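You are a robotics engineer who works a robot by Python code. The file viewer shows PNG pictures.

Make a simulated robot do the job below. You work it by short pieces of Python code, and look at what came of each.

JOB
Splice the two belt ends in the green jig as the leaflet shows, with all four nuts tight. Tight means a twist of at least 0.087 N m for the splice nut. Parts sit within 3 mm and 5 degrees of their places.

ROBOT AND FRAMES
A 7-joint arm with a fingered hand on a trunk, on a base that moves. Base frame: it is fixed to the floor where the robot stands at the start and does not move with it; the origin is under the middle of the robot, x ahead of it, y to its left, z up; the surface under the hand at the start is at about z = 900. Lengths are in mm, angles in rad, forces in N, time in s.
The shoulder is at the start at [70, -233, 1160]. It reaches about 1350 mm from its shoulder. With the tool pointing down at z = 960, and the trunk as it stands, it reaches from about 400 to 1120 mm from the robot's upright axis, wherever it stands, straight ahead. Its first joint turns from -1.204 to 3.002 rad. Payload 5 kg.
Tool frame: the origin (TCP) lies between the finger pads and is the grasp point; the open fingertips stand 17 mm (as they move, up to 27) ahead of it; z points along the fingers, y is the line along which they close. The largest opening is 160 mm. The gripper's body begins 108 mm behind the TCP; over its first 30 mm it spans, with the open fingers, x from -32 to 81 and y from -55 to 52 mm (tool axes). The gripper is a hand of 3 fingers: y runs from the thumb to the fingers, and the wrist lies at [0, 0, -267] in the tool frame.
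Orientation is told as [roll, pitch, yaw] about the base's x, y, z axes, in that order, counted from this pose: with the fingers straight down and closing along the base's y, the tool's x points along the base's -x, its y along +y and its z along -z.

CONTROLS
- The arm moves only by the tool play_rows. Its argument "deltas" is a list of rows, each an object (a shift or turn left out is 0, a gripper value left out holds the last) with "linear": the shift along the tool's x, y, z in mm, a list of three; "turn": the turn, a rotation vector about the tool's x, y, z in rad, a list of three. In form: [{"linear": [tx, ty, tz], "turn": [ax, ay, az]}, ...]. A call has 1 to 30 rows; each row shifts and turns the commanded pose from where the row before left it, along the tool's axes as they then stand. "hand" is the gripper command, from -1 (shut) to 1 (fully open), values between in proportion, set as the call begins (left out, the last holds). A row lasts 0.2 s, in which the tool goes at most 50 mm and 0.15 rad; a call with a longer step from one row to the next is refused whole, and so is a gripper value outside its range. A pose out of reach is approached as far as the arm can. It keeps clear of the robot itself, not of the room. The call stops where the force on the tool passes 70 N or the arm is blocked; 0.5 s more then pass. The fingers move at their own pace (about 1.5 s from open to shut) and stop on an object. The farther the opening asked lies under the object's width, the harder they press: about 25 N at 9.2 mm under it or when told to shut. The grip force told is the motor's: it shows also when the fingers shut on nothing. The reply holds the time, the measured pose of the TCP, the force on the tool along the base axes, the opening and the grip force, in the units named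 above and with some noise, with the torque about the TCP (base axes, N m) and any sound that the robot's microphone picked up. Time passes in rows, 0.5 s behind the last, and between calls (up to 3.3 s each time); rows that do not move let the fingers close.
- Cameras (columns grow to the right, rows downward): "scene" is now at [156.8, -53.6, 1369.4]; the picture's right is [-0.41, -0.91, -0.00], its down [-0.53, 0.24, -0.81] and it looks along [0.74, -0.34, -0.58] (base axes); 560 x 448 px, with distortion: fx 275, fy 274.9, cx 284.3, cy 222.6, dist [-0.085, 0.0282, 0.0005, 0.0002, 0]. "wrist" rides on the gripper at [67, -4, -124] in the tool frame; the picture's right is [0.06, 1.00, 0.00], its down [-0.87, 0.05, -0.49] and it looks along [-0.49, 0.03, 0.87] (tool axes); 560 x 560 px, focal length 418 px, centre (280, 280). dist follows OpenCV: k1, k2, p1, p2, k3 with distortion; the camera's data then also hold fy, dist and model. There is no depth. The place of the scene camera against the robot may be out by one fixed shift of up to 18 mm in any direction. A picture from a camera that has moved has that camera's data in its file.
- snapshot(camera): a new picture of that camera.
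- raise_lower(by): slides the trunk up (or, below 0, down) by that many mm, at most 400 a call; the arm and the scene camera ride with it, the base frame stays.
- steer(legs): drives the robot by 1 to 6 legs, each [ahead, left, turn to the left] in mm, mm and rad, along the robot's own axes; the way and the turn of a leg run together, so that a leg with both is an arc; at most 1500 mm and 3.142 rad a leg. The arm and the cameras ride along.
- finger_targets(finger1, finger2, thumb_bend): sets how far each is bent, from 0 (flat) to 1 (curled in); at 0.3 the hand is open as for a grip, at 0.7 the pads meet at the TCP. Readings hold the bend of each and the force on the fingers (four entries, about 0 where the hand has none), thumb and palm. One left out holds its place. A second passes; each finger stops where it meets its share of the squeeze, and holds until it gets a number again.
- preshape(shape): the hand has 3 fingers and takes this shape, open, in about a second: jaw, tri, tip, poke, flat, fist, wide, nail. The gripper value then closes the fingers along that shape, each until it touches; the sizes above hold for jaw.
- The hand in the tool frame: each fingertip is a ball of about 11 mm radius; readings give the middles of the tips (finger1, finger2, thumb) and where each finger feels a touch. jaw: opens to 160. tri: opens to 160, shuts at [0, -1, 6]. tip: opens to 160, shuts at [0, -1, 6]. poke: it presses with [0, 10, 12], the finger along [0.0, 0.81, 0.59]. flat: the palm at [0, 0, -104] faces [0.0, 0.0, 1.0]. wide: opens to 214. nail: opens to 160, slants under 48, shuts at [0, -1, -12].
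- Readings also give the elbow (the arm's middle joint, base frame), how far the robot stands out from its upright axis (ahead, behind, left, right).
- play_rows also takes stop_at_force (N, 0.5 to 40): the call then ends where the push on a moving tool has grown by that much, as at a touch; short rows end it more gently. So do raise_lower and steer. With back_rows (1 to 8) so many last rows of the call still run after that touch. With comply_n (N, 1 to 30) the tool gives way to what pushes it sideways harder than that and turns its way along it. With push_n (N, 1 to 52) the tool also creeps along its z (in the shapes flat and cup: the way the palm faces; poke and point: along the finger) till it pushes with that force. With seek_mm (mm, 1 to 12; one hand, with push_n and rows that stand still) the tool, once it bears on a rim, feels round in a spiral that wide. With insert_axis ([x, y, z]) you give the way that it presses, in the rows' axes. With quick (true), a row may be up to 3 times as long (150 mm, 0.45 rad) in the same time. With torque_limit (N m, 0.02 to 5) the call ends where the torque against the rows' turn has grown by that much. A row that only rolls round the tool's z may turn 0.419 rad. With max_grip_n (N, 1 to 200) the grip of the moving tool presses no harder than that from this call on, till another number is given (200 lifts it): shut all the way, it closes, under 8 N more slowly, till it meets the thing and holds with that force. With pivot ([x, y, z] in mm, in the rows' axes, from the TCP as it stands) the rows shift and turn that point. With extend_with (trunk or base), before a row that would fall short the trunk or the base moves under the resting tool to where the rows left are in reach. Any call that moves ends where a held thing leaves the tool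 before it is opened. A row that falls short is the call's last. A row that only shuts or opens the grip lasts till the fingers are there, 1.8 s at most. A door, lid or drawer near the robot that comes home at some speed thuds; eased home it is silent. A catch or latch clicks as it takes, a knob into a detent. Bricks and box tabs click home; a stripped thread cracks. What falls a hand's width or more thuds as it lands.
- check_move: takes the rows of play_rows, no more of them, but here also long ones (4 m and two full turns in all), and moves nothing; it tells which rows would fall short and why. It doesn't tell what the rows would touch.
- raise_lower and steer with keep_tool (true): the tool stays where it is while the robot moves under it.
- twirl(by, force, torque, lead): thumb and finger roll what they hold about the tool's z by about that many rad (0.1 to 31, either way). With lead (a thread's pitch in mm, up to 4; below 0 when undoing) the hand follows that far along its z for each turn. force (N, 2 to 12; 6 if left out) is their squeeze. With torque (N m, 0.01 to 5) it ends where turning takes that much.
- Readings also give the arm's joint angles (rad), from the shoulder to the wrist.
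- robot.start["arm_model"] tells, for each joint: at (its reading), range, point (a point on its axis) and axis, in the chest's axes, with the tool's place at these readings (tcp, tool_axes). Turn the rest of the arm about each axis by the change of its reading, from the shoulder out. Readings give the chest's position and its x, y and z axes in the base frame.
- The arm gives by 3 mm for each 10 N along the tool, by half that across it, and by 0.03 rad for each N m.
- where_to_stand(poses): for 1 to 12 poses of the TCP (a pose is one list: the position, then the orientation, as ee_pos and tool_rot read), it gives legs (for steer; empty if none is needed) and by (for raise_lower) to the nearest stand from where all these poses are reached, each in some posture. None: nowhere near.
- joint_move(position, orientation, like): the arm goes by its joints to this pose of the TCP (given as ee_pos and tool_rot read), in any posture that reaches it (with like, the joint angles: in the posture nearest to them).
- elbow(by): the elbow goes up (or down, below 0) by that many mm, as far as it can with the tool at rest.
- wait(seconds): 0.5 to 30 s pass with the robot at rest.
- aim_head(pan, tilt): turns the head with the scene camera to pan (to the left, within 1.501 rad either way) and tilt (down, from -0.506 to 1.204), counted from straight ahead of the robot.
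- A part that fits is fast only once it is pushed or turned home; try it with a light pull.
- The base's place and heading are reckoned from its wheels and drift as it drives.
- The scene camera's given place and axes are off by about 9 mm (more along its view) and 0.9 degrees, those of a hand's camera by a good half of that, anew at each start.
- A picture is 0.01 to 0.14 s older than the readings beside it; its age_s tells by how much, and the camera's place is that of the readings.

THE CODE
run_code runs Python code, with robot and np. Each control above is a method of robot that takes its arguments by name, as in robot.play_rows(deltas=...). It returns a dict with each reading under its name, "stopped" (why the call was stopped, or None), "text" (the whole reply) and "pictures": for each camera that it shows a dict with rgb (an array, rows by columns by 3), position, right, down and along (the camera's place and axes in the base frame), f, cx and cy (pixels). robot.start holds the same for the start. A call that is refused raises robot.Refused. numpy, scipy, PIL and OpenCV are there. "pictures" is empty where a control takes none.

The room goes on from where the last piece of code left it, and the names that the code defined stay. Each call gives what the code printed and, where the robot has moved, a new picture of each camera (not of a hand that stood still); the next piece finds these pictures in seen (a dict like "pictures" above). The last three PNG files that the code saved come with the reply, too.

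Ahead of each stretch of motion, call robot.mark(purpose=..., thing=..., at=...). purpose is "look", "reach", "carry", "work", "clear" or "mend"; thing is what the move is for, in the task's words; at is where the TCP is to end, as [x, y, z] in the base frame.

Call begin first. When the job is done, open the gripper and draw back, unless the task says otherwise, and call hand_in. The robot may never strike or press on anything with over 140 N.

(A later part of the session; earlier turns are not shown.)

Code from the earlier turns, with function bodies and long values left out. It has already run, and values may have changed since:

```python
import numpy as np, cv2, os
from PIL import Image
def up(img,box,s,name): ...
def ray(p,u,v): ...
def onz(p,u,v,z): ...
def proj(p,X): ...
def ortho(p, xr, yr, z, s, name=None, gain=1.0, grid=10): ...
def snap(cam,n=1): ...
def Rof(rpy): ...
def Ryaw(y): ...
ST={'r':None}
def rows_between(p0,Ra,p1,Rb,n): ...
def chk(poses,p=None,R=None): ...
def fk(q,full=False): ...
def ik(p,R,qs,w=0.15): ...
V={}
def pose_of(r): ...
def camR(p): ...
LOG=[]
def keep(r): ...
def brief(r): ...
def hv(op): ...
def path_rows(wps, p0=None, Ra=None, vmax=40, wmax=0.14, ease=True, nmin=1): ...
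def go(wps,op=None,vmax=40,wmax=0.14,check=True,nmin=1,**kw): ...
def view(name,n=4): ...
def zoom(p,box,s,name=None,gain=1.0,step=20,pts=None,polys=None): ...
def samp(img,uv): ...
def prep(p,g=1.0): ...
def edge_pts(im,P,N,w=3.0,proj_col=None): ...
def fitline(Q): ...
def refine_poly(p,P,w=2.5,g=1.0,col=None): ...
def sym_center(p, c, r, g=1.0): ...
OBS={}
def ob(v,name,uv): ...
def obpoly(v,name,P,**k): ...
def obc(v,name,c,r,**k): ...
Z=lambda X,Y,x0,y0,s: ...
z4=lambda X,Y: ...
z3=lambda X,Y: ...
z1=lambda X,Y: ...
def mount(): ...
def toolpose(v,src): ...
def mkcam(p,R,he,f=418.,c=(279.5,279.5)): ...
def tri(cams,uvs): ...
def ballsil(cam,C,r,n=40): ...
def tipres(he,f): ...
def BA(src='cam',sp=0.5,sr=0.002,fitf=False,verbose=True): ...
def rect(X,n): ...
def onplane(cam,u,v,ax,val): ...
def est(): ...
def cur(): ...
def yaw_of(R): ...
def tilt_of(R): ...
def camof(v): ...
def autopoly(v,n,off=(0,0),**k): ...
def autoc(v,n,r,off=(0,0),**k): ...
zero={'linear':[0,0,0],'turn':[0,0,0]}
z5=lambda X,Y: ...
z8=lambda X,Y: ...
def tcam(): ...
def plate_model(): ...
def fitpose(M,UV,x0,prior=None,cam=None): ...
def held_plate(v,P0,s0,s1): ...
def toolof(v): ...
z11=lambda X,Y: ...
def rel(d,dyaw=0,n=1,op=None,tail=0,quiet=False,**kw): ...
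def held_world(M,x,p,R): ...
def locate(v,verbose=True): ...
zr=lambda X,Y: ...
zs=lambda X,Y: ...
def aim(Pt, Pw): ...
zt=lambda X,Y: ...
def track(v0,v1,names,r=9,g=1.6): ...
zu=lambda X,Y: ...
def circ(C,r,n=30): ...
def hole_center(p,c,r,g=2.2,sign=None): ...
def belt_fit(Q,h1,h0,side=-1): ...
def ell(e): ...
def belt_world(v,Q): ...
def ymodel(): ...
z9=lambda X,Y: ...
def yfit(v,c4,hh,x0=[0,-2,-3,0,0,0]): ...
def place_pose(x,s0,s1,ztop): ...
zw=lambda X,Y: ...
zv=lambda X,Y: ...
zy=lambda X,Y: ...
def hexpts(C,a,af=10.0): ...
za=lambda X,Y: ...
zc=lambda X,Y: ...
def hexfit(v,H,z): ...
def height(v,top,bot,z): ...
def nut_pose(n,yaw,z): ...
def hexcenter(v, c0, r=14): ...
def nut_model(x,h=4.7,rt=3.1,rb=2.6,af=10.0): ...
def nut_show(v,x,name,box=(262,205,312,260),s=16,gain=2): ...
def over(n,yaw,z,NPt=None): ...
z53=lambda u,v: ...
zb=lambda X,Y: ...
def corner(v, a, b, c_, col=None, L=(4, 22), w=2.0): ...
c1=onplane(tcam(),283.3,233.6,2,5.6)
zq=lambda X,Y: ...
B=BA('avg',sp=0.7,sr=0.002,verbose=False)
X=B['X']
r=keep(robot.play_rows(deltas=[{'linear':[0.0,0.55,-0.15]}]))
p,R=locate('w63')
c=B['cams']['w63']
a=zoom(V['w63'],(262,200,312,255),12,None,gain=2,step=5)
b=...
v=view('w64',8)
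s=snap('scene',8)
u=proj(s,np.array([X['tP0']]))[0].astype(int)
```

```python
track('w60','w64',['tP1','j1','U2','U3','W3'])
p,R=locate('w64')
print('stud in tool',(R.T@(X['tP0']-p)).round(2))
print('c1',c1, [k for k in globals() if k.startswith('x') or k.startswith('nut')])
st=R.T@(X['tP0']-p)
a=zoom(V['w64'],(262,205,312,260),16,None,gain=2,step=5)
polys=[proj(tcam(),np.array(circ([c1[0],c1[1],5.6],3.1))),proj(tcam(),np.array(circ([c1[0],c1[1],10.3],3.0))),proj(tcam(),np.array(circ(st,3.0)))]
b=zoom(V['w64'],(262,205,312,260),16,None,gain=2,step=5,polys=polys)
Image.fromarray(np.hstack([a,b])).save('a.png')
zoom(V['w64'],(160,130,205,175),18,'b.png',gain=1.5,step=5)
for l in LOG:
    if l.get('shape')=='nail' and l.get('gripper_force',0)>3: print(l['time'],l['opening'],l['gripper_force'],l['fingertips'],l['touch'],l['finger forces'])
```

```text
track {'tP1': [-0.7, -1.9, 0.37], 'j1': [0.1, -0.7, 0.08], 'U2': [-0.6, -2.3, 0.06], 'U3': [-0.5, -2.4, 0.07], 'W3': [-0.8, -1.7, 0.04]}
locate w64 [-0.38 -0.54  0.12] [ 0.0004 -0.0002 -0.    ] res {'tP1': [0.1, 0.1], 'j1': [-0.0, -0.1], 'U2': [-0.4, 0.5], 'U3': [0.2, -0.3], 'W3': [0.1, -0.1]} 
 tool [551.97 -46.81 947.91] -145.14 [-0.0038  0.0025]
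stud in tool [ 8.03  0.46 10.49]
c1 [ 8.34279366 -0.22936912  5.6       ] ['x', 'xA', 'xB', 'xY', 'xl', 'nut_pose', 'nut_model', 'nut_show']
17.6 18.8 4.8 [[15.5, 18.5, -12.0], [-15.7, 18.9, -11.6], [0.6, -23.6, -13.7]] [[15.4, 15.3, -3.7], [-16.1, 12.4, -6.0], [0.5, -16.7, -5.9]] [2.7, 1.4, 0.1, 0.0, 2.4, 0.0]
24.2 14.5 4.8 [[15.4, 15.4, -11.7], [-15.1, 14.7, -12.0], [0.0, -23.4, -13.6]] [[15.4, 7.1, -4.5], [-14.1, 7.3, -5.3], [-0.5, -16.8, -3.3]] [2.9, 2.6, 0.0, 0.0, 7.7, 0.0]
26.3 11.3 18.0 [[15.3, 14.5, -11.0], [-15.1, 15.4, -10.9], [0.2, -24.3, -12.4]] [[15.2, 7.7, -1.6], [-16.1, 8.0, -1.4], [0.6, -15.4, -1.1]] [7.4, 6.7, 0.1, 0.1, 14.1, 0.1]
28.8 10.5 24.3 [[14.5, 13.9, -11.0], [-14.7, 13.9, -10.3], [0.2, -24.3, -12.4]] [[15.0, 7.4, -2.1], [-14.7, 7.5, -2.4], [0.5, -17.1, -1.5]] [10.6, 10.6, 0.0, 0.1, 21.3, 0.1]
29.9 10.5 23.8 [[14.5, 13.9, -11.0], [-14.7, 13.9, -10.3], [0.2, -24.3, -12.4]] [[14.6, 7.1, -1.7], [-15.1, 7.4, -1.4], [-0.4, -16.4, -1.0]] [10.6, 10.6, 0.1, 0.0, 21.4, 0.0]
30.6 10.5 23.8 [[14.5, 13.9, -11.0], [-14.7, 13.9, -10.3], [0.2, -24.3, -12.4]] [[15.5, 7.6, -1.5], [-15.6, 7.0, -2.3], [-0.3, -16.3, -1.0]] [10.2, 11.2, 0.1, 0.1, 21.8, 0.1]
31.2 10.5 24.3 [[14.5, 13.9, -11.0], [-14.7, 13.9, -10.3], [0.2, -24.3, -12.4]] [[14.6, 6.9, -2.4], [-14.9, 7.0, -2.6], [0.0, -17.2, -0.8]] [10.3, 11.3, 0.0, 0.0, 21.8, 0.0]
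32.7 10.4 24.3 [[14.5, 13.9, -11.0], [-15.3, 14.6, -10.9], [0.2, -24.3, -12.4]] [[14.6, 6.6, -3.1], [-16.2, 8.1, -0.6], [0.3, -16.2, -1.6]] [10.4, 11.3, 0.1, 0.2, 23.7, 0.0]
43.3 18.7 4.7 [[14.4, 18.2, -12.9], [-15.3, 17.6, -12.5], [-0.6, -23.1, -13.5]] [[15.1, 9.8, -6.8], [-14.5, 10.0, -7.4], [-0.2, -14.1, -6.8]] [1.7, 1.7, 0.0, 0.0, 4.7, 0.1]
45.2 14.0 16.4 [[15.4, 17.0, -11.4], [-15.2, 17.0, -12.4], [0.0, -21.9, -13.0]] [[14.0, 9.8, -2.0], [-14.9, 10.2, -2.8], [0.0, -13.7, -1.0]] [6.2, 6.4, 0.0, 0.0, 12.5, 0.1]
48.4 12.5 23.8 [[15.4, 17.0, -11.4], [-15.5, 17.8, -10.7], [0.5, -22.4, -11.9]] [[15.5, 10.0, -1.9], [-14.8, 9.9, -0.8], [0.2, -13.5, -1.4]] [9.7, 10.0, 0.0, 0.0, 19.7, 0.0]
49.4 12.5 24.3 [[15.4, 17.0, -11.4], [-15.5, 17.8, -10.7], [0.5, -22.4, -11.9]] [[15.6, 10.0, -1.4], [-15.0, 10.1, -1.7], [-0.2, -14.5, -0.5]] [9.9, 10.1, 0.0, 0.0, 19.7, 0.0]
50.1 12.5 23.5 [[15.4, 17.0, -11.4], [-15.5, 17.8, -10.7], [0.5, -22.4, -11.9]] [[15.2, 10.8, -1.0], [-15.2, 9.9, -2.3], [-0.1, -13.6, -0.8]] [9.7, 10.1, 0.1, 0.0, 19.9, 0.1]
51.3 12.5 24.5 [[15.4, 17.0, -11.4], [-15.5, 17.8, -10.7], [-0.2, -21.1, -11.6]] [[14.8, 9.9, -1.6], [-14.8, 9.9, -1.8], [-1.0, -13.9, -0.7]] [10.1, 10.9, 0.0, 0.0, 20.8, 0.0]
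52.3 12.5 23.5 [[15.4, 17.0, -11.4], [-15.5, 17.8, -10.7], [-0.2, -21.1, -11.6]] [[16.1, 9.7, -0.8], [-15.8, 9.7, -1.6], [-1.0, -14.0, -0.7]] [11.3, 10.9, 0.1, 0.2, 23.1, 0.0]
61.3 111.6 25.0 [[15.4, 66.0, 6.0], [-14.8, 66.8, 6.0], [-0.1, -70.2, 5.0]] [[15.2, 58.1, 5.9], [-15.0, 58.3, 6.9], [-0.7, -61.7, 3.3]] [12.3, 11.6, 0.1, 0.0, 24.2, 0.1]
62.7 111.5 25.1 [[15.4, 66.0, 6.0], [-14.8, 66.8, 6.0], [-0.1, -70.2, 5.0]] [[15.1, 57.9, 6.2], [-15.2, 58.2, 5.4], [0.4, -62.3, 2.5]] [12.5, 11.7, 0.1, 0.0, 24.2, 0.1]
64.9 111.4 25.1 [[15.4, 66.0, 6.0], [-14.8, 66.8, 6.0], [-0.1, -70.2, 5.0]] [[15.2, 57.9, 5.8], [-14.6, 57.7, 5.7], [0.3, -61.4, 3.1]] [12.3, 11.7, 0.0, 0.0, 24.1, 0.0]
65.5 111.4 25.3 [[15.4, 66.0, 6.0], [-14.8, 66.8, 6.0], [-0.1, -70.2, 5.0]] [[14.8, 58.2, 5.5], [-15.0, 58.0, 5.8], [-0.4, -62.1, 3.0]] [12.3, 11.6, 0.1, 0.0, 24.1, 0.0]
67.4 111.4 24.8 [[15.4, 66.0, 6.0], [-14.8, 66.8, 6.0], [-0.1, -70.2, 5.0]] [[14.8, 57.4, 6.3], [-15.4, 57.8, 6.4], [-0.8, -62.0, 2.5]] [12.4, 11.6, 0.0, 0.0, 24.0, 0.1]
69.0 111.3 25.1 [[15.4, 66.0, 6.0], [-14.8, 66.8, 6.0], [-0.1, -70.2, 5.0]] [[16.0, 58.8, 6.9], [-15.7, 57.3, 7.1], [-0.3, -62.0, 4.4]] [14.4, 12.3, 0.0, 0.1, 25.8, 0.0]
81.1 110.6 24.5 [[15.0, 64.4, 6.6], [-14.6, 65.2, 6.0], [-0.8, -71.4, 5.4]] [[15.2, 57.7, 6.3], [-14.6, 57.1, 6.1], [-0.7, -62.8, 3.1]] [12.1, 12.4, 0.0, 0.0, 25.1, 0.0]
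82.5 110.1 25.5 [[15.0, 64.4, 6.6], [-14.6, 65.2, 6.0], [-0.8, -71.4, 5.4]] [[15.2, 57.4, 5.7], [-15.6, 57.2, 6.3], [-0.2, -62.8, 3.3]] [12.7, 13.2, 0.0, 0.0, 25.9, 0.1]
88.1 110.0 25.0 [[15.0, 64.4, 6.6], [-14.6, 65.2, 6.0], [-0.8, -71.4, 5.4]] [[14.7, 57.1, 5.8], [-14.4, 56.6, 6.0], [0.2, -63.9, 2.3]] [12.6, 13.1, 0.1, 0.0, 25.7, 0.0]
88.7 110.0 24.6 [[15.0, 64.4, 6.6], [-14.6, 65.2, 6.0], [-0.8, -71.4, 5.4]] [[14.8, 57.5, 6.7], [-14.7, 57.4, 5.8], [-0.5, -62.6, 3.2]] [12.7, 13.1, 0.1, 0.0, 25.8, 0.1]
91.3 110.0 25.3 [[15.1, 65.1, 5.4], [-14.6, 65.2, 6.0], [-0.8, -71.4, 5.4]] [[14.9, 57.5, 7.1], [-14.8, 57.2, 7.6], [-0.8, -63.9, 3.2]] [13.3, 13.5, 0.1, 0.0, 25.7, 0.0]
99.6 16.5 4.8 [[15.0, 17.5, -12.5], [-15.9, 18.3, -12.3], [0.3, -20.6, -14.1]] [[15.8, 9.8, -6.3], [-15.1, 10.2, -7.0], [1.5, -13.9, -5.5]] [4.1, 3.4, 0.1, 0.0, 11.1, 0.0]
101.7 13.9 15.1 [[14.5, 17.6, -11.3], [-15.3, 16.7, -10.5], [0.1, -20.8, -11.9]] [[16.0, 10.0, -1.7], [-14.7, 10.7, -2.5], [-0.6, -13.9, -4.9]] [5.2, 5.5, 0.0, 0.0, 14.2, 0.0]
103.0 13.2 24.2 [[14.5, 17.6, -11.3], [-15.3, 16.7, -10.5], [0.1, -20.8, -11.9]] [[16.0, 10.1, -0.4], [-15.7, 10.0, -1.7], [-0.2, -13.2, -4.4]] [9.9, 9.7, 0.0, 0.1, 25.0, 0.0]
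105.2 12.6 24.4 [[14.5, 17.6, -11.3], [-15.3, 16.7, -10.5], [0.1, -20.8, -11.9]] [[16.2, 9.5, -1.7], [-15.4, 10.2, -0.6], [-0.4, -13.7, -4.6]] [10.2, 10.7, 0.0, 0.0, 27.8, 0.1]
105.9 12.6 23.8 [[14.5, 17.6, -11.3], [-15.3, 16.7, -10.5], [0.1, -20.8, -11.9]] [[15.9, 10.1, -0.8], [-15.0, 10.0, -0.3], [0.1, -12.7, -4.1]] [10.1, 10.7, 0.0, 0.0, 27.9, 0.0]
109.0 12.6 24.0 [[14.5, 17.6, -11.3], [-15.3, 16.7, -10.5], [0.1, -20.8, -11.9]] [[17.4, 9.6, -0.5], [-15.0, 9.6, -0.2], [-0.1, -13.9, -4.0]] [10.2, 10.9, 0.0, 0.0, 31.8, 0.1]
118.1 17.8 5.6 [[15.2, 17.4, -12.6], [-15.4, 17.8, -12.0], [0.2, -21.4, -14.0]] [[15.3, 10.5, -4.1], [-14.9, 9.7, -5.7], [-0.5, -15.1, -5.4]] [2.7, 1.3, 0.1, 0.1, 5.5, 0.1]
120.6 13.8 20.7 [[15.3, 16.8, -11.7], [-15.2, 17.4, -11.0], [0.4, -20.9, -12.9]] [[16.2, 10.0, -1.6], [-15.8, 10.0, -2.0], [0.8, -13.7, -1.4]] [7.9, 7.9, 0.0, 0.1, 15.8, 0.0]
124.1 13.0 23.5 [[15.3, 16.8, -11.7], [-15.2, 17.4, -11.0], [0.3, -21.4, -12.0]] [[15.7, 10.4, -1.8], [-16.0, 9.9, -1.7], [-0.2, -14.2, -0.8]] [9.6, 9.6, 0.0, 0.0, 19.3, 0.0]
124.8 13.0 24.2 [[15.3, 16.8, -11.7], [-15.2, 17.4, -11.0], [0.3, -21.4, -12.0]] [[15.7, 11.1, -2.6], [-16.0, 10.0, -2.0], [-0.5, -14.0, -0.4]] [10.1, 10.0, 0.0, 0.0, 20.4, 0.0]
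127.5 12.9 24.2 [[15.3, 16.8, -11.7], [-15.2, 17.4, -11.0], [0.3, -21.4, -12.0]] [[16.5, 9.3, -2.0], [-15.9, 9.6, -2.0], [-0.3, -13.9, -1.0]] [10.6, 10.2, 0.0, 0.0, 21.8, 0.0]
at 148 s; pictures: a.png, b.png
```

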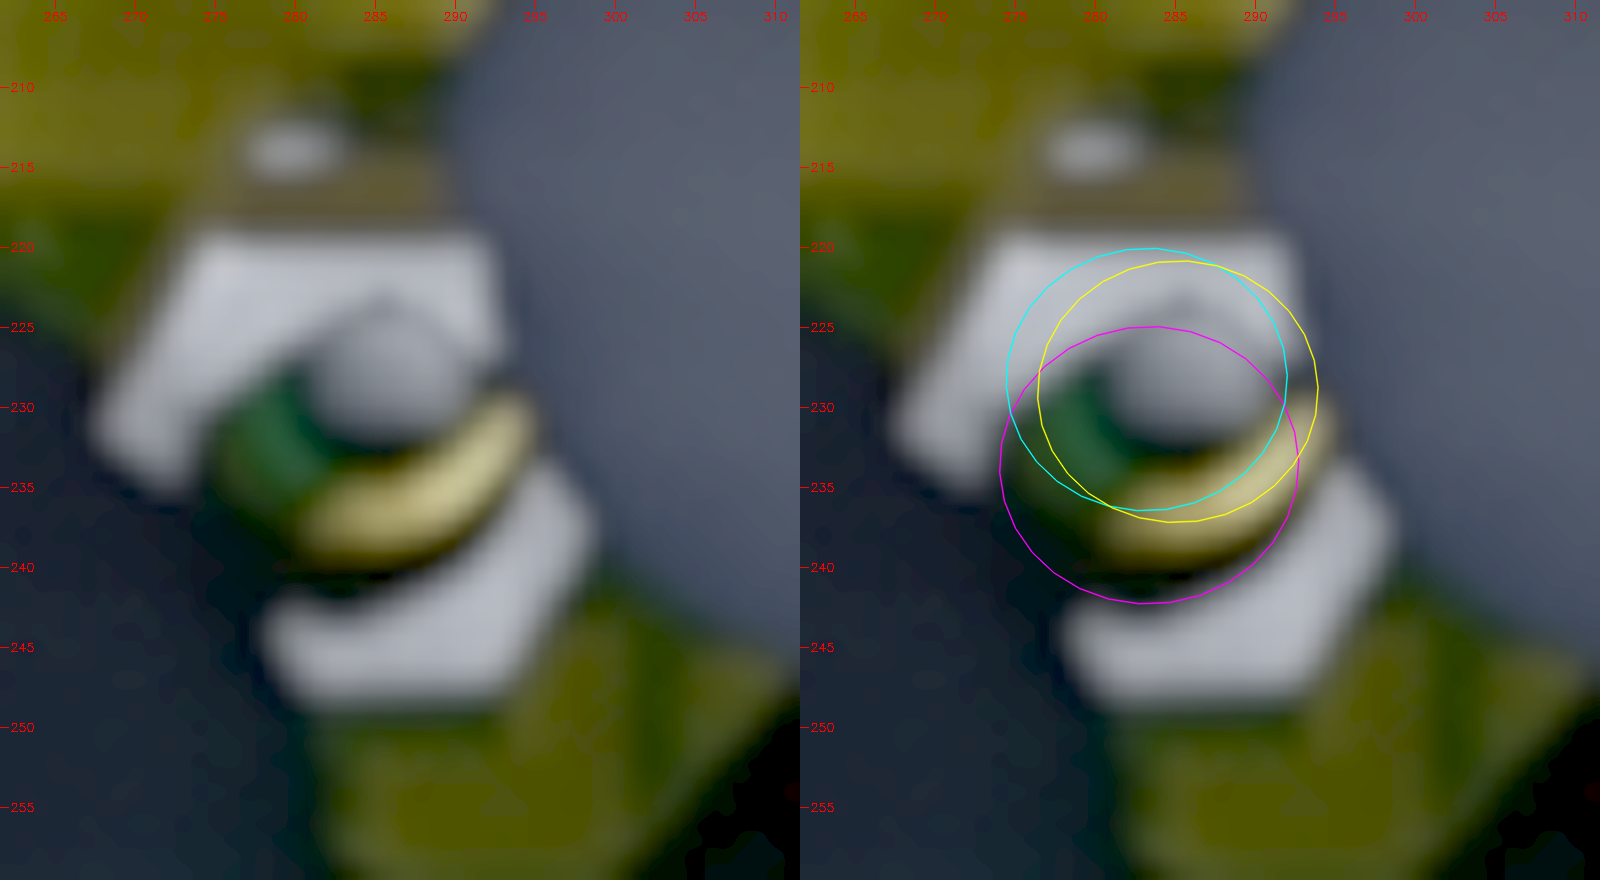

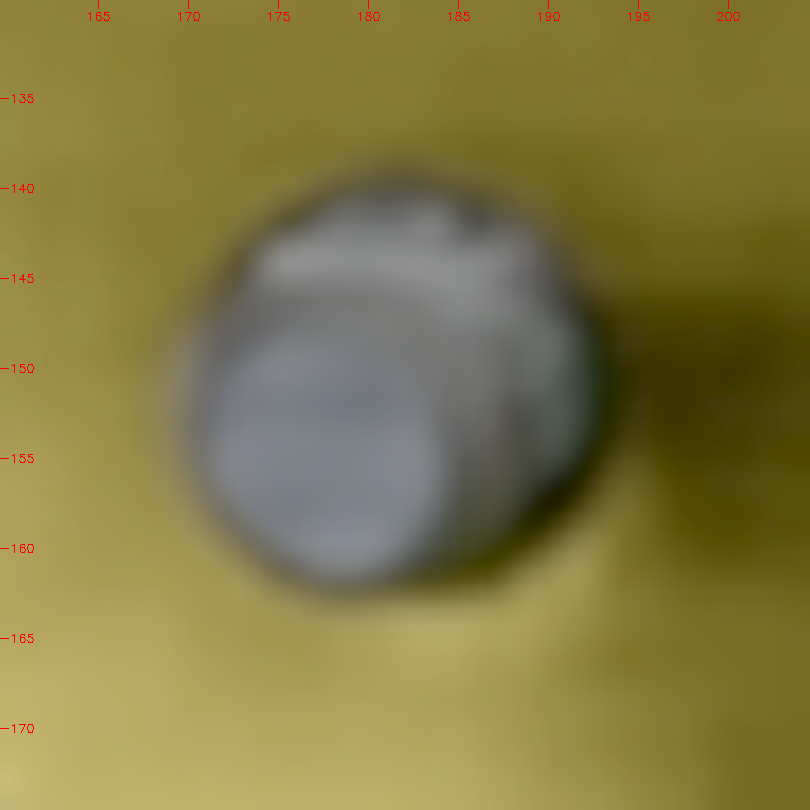

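```python
robot.mark(purpose='carry',thing='first nut',at=[552.4,-47.4,947.9])
r=keep(robot.play_rows(deltas=[{'linear':[-0.1,0.55,0]},zero,zero])); brief(r); print(r['finger forces'],r['touch'])
v=view('w65',8)
track('w60','w65',['tP1','j1','U2','U3','W3'])
p,R=locate('w65')
st=R.T@(X['tP0']-p); print('stud in tool',st.round(2))
a=zoom(V['w64'],(262,205,312,260),16,None,gain=2,step=5)
b=zoom(V['w65'],(262,205,312,260),16,None,gain=2,step=5)
Image.fromarray(np.hstack([a,b])).save('a.png')
```

```text
{'time': 148.2, 'stopped': None, 'ee_pos': [553.1, -48.1, 947.4], 'tool_rot': [-0.003, 0.001, -2.533], 'force': [0.2, 0.8, 2.2], 'ft_torque': [0.02, 0.03, 0.01], 'opening': 0.5, 'gripper_force': 6.9}
[5.4, 0.0, 0.0, 0.0, 7.0, 0.0] [[11.1, 4.6, 5.6], None, [5.5, -7.1, 8.2]]
track {'tP1': [0.1, -1.9, 0.48], 'j1': [0.4, -1.1, 0.09], 'U2': [0.3, -2.3, 0.07], 'U3': [0.4, -2.3, 0.09], 'W3': [-0.0, -1.8, 0.06]}
locate w65 [-0.47 -0.36  0.36] [ 0.0003 -0.0001  0.    ] res {'tP1': [0.1, 0.1], 'j1': [-0.0, -0.0], 'U2': [-0.4, 0.5], 'U3': [0.2, -0.3], 'W3': [0.1, -0.2]} 
 tool [552.13 -47.11 947.84] -145.14 [-0.0038  0.0023]
stud in tool [ 8.08  0.12 10.43]
at 148 s; pictures: scene, wrist, a.png
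```

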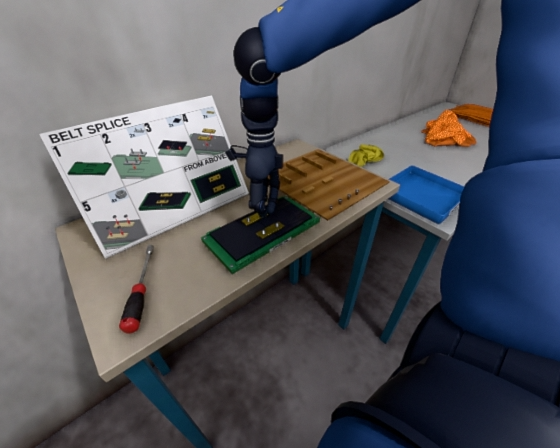

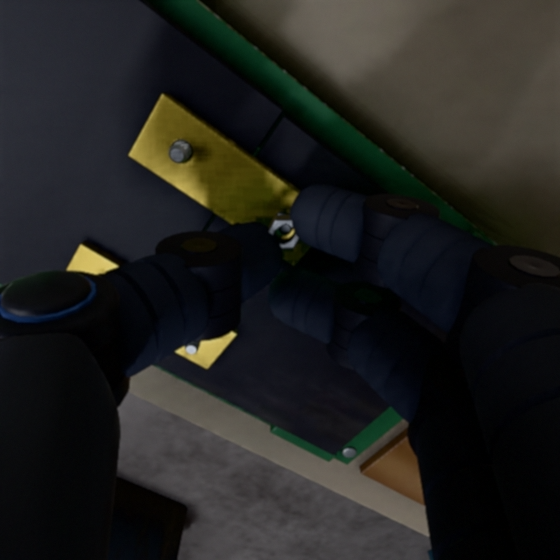

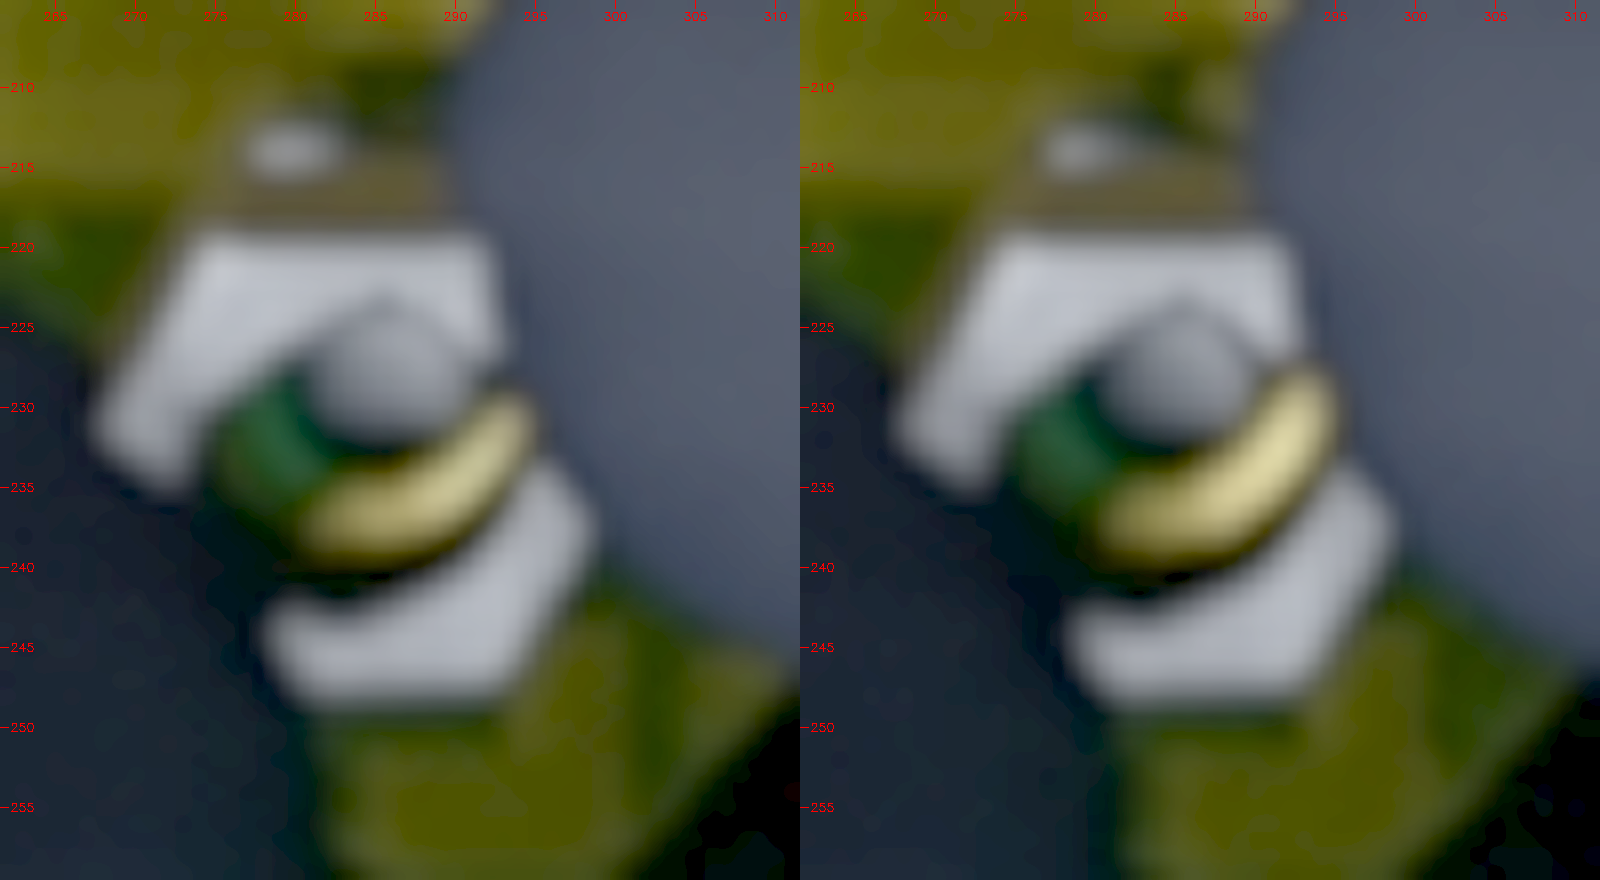

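```python
robot.mark(purpose='carry',thing='first nut',at=[552.2,-47.1,947.9])
r=keep(robot.play_rows(deltas=[zero,zero,zero],hand=hv(7))); brief(r); print(r['finger forces'],r['touch'],r['fingertips']); print(r['text'][-200:])
v=view('w66',8)
a=zoom(V['w65'],(255,195,315,260),13,None,gain=2,step=5)
b=zoom(V['w66'],(255,195,315,260),13,None,gain=2,step=5)
Image.fromarray(np.hstack([a,b])).save('a.png')
```

```text
{'time': 149.7, 'stopped': None, 'ee_pos': [553.1, -48.3, 947.3], 'tool_rot': [-0.003, 0.001, -2.533], 'force': [-0.2, 0.7, 1.0], 'ft_torque': [0.02, 0.0, 0.0], 'opening': 7.0, 'gripper_force': 0.2}
[0.6, 0.1, 0.0, 0.0, 0.4, 0.0] [[10.4, 11.9, 17.2], None, [4.7, -17.0, 19.1]] [[15.2, 14.1, 5.4], [-15.0, 8.5, 5.2], [0.4, -14.9, 4.0]]
01]
stands out: [687.0, 280.0, 280.0, 720.0]
chest position: [-55.5, 335.1, 1157.9]
chest axes: [[1.0, 0.0016, -0.0032], [-0.0016, 1.0, 0.0046], [0.0032, -0.0046, 1.0]]
head pan, tilt: [-0.681, 0.682]
at 150 s; pictures: scene, wrist, a.png
```

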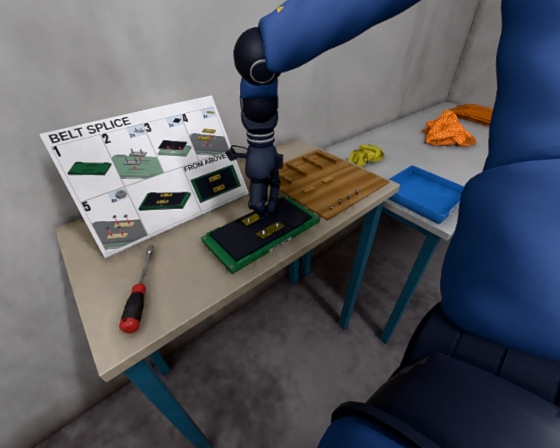

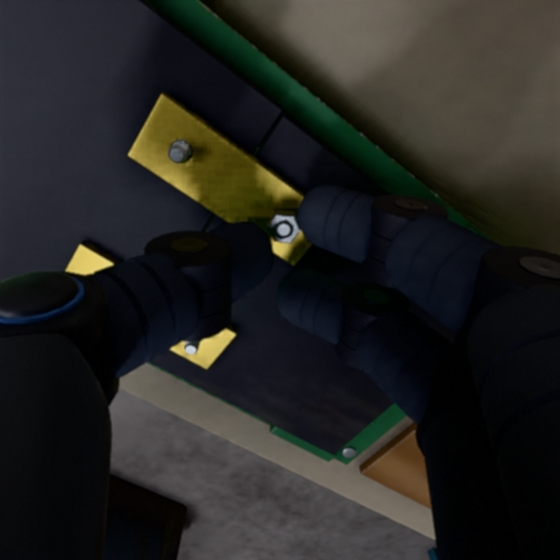

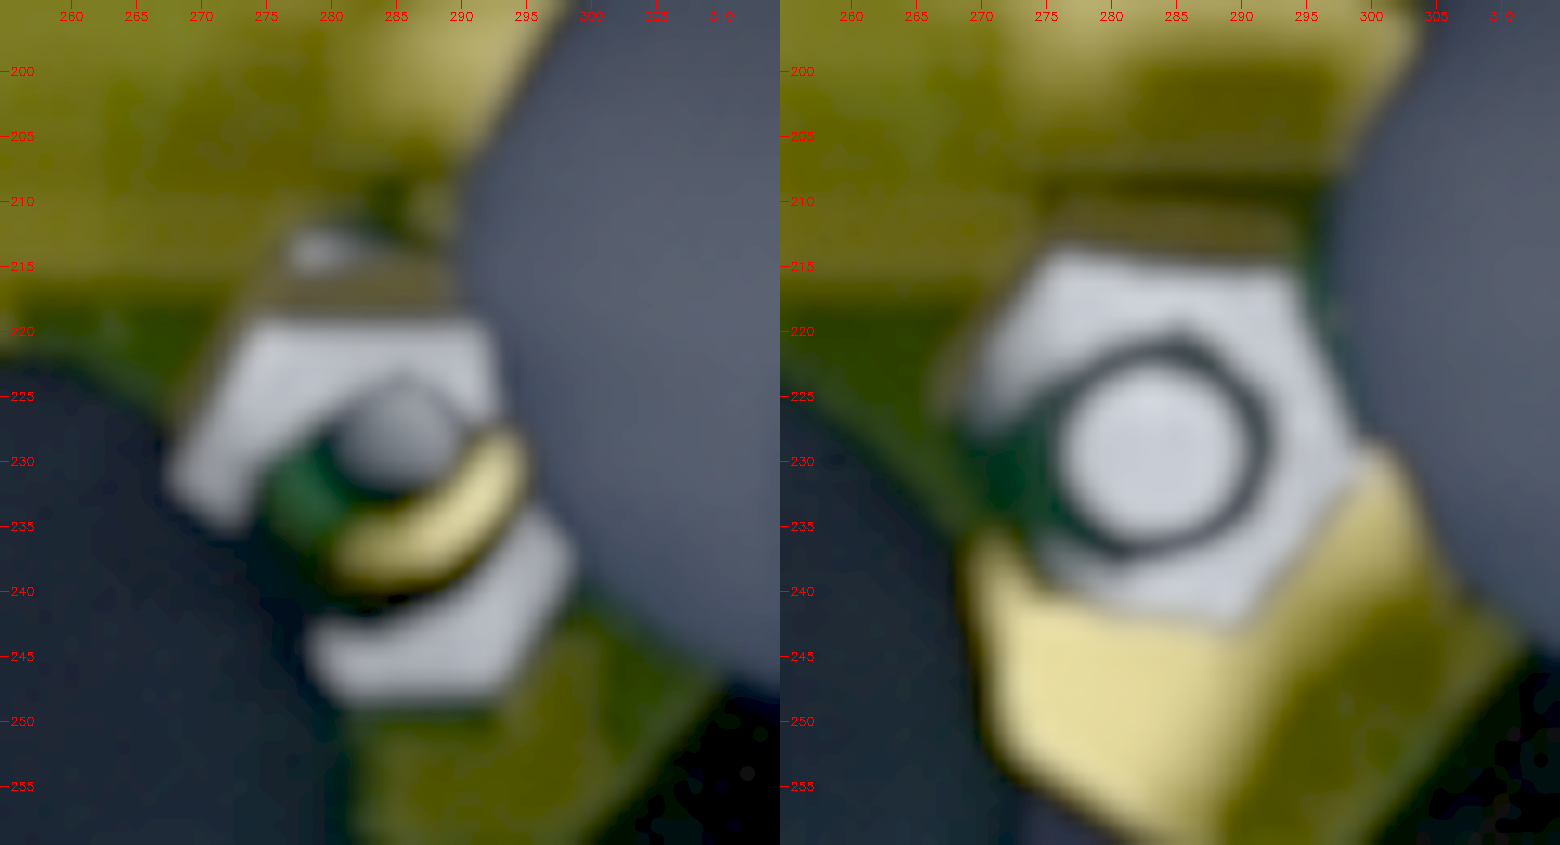

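```python
track('w60','w66',['tP1','j1','U2','U3','W3'])
p,R=locate('w66')
st=R.T@(X['tP0']-p); print('stud in tool',st.round(2))
xx=np.array([st[0],st[1]+0.1,10.4,0,0,np.radians(-2)])
nut_show('w66',xx,'a.png',box=(258,200,310,255),s=15,gain=1.5)
for uv in [(275.6,213.2),(293.3,215.0),(300,229),(290.3,243),(273.5,241.3)]:
    print(onplane(tcam(),uv[0],uv[1],2,10.4).round(2))
print(robot.start['arm_model'] if 0 else '')
```

```text
track {'tP1': [0.0, -1.8, 0.49], 'j1': [0.4, -1.0, 0.09], 'U2': [0.3, -2.1, 0.1], 'U3': [0.4, -2.0, 0.07], 'W3': [-0.0, -1.7, 0.08]}
locate w66 [-0.42 -0.34  0.35] [ 0.0004 -0.0001 -0.0002] res {'tP1': [0.1, 0.1], 'j1': [-0.1, -0.0], 'U2': [-0.4, 0.5], 'U3': [0.1, -0.4], 'W3': [0.1, -0.1]} 
 tool [552.2  -47.29 947.74] -145.15 [-0.0035  0.0024]
stud in tool [ 8.11 -0.07 10.33]
[13.56 -3.13 10.4 ]
[13.29  2.85 10.4 ]
[ 8.41  5.54 10.4 ]
[ 2.99  2.62 10.4 ]
[ 3.27 -3.25 10.4 ]
at 150 s; pictures: a.png
```

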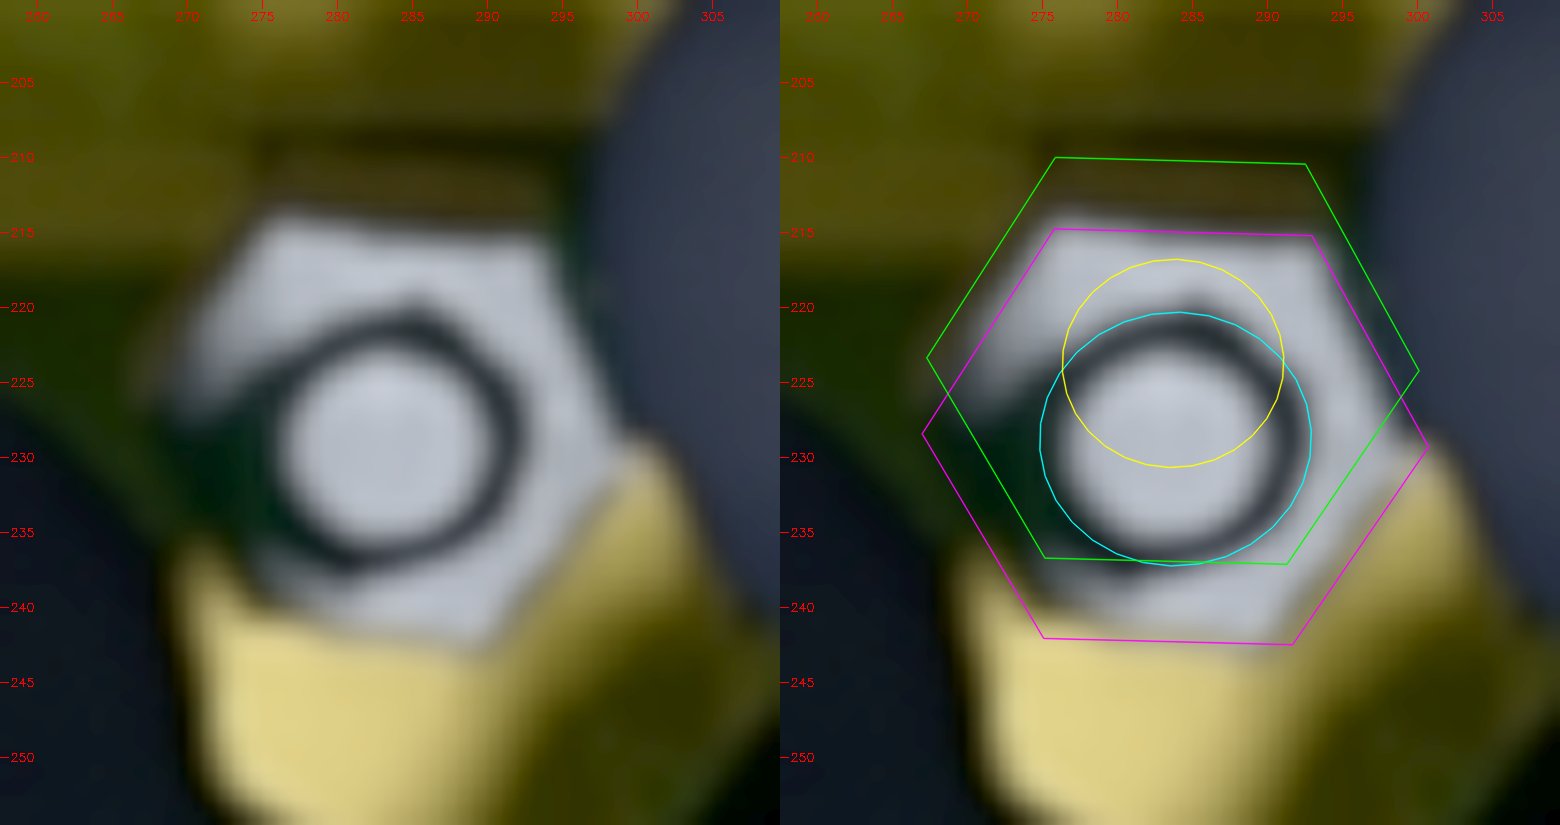

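```python
NP2=np.array([-8.3,-0.5,0.0])
p,R=est()
tgt,Rt=over('tP0',200,968,NP2)
robot.mark(purpose='reach',thing='first nut',at=over('tP0',200,933,NP2)[0].round(1).tolist())
go([(p+[0,0,12],R),(tgt,Rt)],vmax=12)
r=keep(robot.preshape(shape='nail')); brief(r)
r=keep(robot.play_rows(deltas=[zero],hand=hv(12))); brief(r); print(r['fingertips'])
go([over('tP0',200,943,NP2)],vmax=12)
v=view('w67',6)
print(ST['r']['fingertips'],ST['r']["joints allow a turn about the tool's z of"])
zoom(v,(200,180,380,360),5,'a.png',gain=1.8,step=20,pts=proj(camof('w67'),np.array([X['tP0'],X['tP1']])))
```

```text
{'time': 151.2, 'stopped': None, 'ee_pos': [566.4, -42.9, 967.5], 'tool_rot': [0.001, 0.003, -2.79], 'force': [0.9, 0.1, -0.1], 'ft_torque': [0.0, 0.02, -0.04], 'opening': 8.5, 'gripper_force': 0.0}
{'time': 152.1, 'stopped': None, 'ee_pos': [566.6, -42.8, 967.4], 'tool_rot': [0.002, 0.003, -2.787], 'force': [0.6, -0.5, -0.6], 'ft_torque': [-0.03, 0.0, 0.0], 'opening': 159.6, 'gripper_force': 0.0}
{'time': 155.4, 'stopped': None, 'ee_pos': [566.6, -42.8, 967.4], 'tool_rot': [0.002, 0.003, -2.787], 'force': [-0.6, -0.2, 0.1], 'ft_torque': [-0.03, -0.02, 0.0], 'opening': 12.5, 'gripper_force': 0.0}
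[[15.1, 14.6, -11.9], [-15.3, 14.5, -12.4], [0.1, -17.7, -13.6]]
{'time': 156.5, 'stopped': None, 'ee_pos': [567.4, -41.4, 943.3], 'tool_rot': [0.0, 0.0, -2.793], 'force': [1.1, 0.3, -0.3], 'ft_torque': [0.04, 0.03, 0.0], 'opening': 11.8, 'gripper_force': 0.1}
[[14.8, 15.8, -12.1], [-14.5, 16.0, -12.4], [0.0, -18.8, -12.7]] [5.411, -0.524]
at 157 s; pictures: scene, wrist, a.png
```

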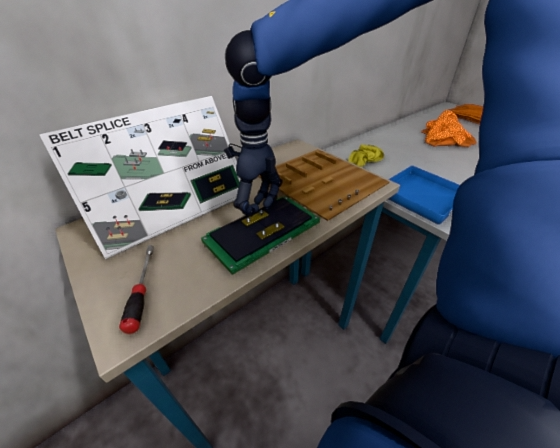

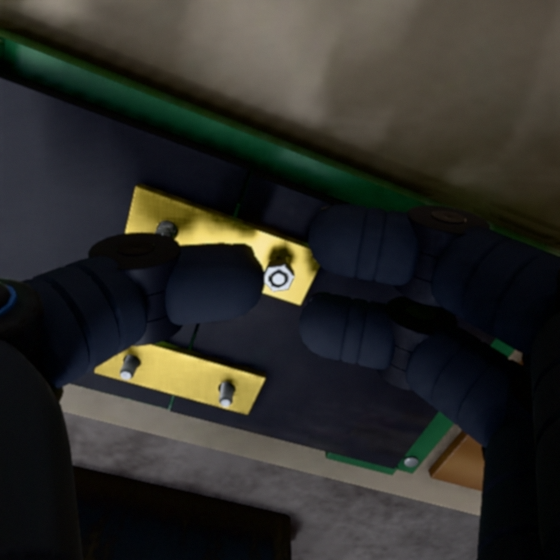

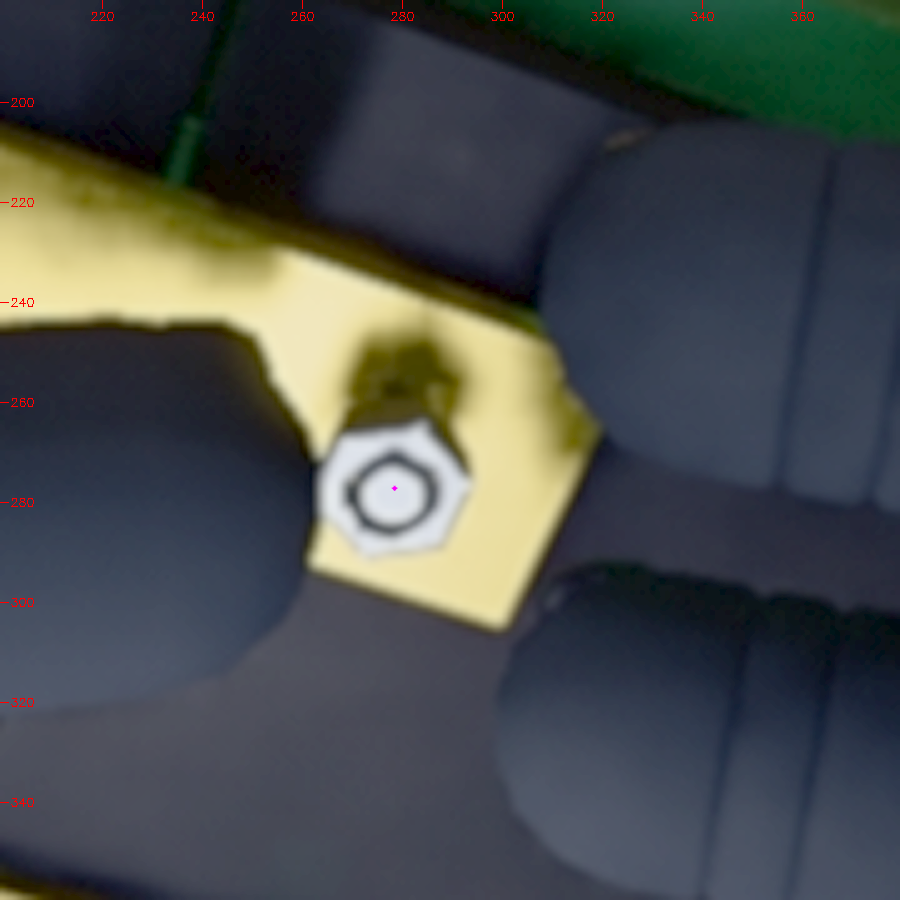

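```python
print(sorted(set(n for (w,n) in OBS if w in('w60','w59','w58','w57','w56','w55','w54','w53'))))
print({w:[n for (w2,n) in OBS if w2==w] for w in sorted(set(w for w,n in OBS),key=lambda s:int(''.join(ch for ch in s if ch.isdigit()) or 0))[-22:]})
c=camof('w67')
names=[n for n in B['X'] if n[0] in 'UWtj']
print({n:proj(c,np.array([B['X'][n]]))[0].round(1).tolist() for n in names})
zoom(V['w67'],(0,100,560,520),2,'a.png',gain=1.5,step=40,pts=proj(c,np.array([B['X'][n] for n in names])))
zoom(V['w67'],(255,252,303,300),18,'b.png',gain=1.2,step=5)
```

```text
['G1', 'G2', 'G3', 'H0', 'H1', 'J1', 'U0', 'U1', 'U2', 'U3', 'W0', 'W1', 'W2', 'W3', 'j1', 'j2', 'n1', 'n2', 'tP0', 'tP1', 'tQ0', 'tQ1']
{'w12': ['P0', 'P1', 'Q0', 'Q1', 'j2', 'j3'], 'w15': ['P0', 'P1', 'P3', 'tP0', 'tP1', 'j2', 'Q0', 'Q1'], 'w16': ['B0', 'B1', 'B2', 'B3', 'K0', 'K1', 'K2', 'K3'], 'w18': ['n3', 'n4'], 'w19': ['P0', 'P1', 'Q0', 'Q1', 'j3', 'j2', 'tP0'], 'w24': ['P0', 'P1', 'Q0', 'Q1', 'Q2', 'Q3', 'tP0', 'tQ0', 'tQ1', 'j2', 'j3'], 'w25': ['E0', 'E1', 'E2', 'E3', 'Eh1', 'Eh0', 'j0', 'Y0', 'Y1', 'Y3', 'J0', 'K3', 'K2'], 'w29': ['tP1', 'tQ1', 'j3', 'j2', 'J3', 'J2', 'j1', 'J1'], 'w32': ['tP0', 'tQ0', 'tP1', 'tQ1', 'j1', 'j2', 'j0', 'j3', 'J1', 'J3', 'J2', 'G0', 'G1', 'G2', 'G3'], 'w38': ['tP0', 'tQ0', 'tP1', 'tQ1', 'j2', 'j3', 'J3', 'J2', 'G3', 'G2', 'H0', 'H1'], 'w39': ['G0', 'j0', 'J0'], 'w53': ['U0', 'U1', 'U2', 'U3', 'W0', 'W1', 'W2', 'W3', 'tP0', 'tP1', 'tQ0', 'tQ1', 'j2', 'G3', 'H0', 'G2', 'H1'], 'w54': ['n1', 'n2', 'j1', 'J1', 'U0', 'U1', 'W0', 'W1', 'U3', 'U2', 'tP0', 'tQ0', 'G1', 'G2', 'H1'], 'w55': ['n1', 'n2', 'j1'], 'w57': ['n1', 'n2', 'j1'], 'w60': ['tP1', 'tQ0', 'j1', 'J1', 'U3', 'U2', 'W3', 'H0', 'G3', 'G1'], 'w61': ['tP1', 'j1', 'U2', 'U3', 'W3'], 'w62': ['tP1', 'j1', 'U2', 'U3', 'W3'],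 'w63': ['tP1', 'j1', 'U2', 'U3', 'W3'], 'w64': ['tP1', 'j1', 'U2', 'U3', 'W3'], 'w65': ['tP1', 'j1', 'U2', 'U3', 'W3'], 'w66': ['tP1', 'j1', 'U2', 'U3', 'W3']}
{'U0': [326.7, 252.2], 'U1': [300.8, 304.9], 'U2': [121.0, 245.1], 'U3': [135.0, 184.1], 'W0': [265.8, 376.3], 'W1': [247.2, 413.8], 'W2': [93.0, 371.4], 'W3': [103.0, 328.8], 'j0': [554.8, 281.5], 'j1': [410.0, 460.6], 'j2': [-130.6, 316.0], 'j3': [-161.8, 9.1], 'tP0': [278.4, 277.2], 'tP1': [160.9, 237.3], 'tQ0': [225.2, 401.9], 'tQ1': [125.8, 374.4]}
at 157 s; pictures: a.png, b.png
```

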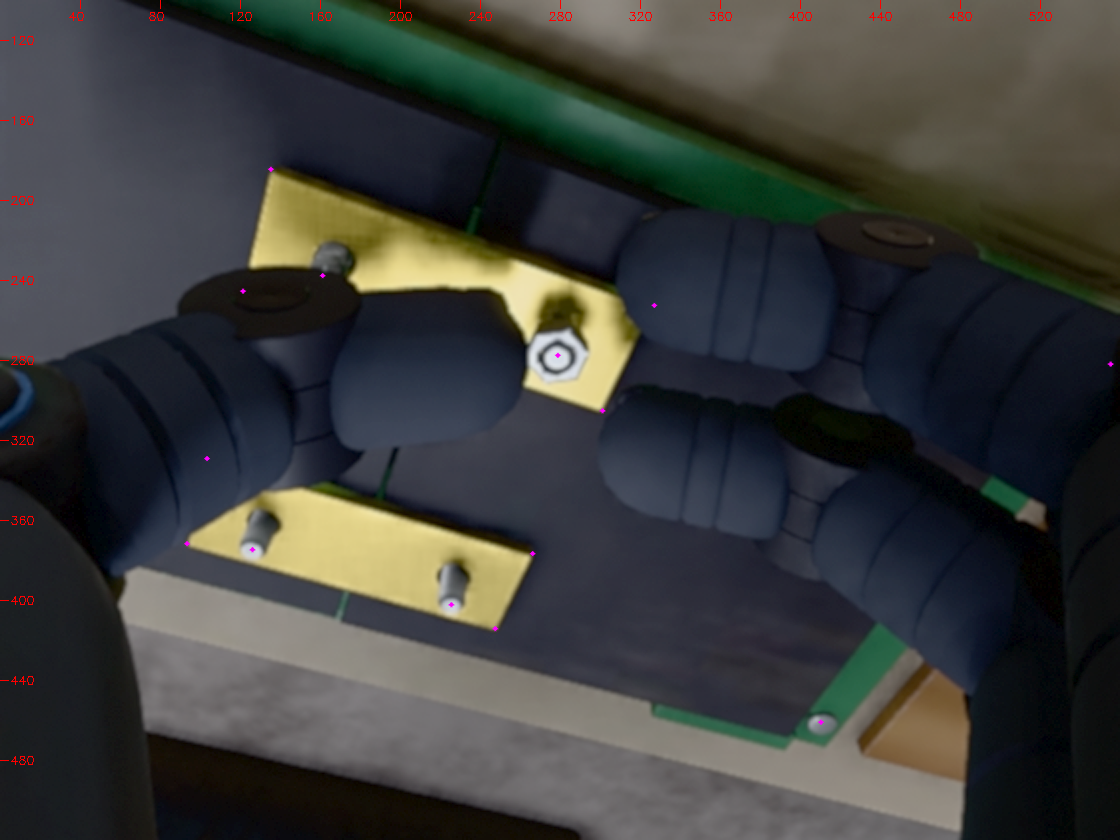

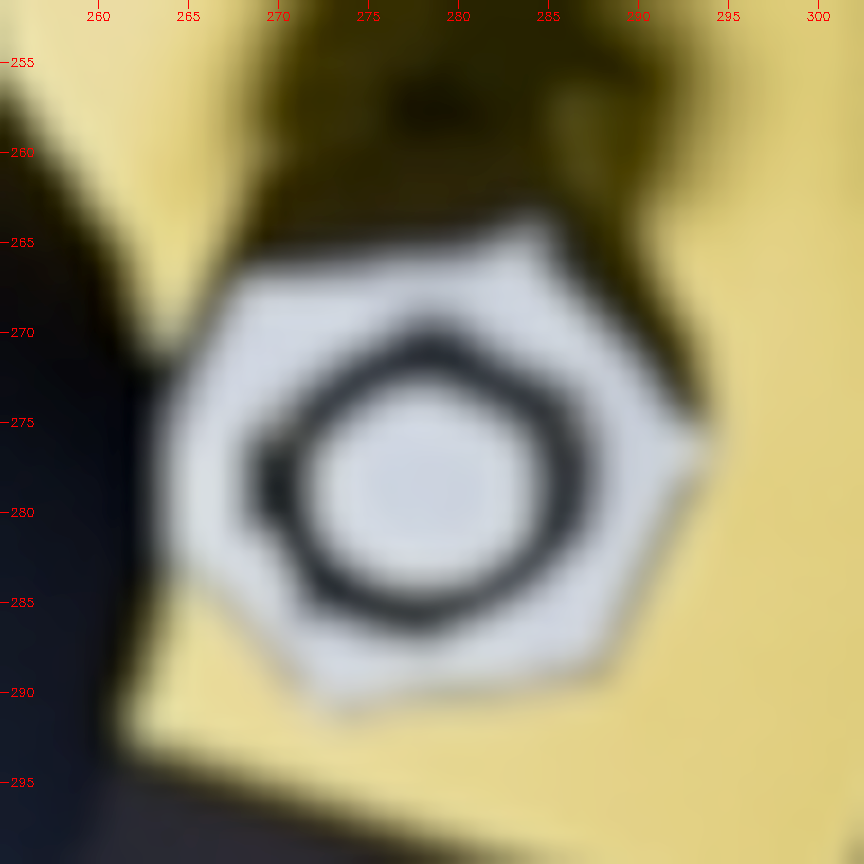

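```python
def nut_in_tool(v,uv,ztop):
    p,R=toolpose(V[v],'avg'); P=onz(camof(v) if v not in B['D'] else mkcam(p,R,B['he'],B['f']),uv[0],uv[1],ztop)
    return R.T@(P-p),P
nt,P=nut_in_tool('w67',(277.9,278.2),937.5); print(nt.round(2),P.round(2),X['tP0'].round(2))
p,R=est(); print(p.round(2),yaw_of(R),tilt_of(R))
Rt=Ryaw(np.radians(200)); t=P-Rt@NP2; t[2]=933.3
go([(t,Rt)],vmax=4,stop_at_force=4)
v=view('w68',6); p,R=est(); print(p.round(2),yaw_of(R),tilt_of(R),ST['r']['touch'],ST['r']['finger forces'])
zoom(v,(230,240,350,360),8,'a.png',gain=1.8,step=10,pts=proj(camof('w68'),np.array([P])))
```

```text
[-8.75 -0.97  5.88] [558.4  -42.53 937.5 ] [558.82 -42.55 937.43]
[566.95 -40.46 943.39] -160.10781803468117 [0.00073445 0.00023719]
{'time': 157.8, 'stopped': None, 'ee_pos': [566.5, -41.0, 933.3], 'tool_rot': [0.0, 0.002, -2.793], 'force': [-0.6, -0.3, 0.3], 'ft_torque': [-0.01, -0.01, -0.01], 'opening': 11.8, 'gripper_force': 0.0}
Traceback (most recent call last):
  File "code113", line 9, in <module>
    v=view('w68',6); p,R=est(); print(p.round(2),yaw_of(R),tilt_of(R),ST['r']['touch'],ST['r']['finger forces'])
                                                                      ~~~~~~~^^^^^^^^^
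KeyError: 'touch'
at 158 s; pictures: scene, wrist
```

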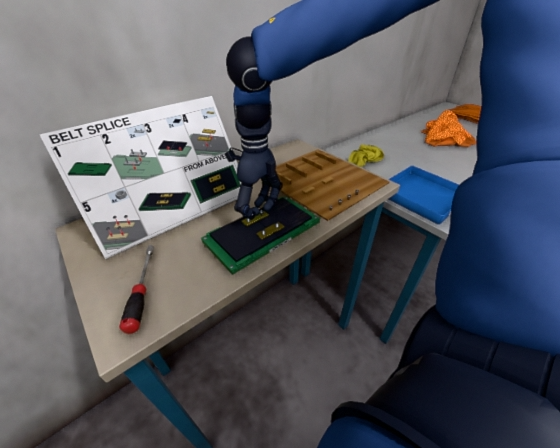

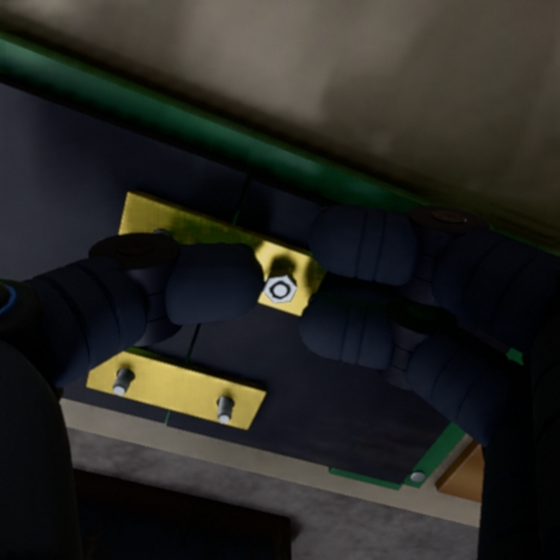

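```python
p,R=est(); print(p.round(2),yaw_of(R),tilt_of(R),ST['r']['fingertips'])
v=V['w68']
zoom(v,(230,240,350,360),8,'a.png',gain=1.8,step=10,pts=proj(camof('w68'),np.array([P])))
zoom(v,(256,265,304,313),18,'b.png',gain=1.2,step=5)
```

```text
[566.39 -39.82 933.47] -160.1204961296457 [-0.00049974  0.00211309] [[14.8, 15.8, -12.1], [-14.5, 16.0, -12.4], [0.0, -18.8, -12.7]]
at 158 s; pictures: a.png, b.png
```

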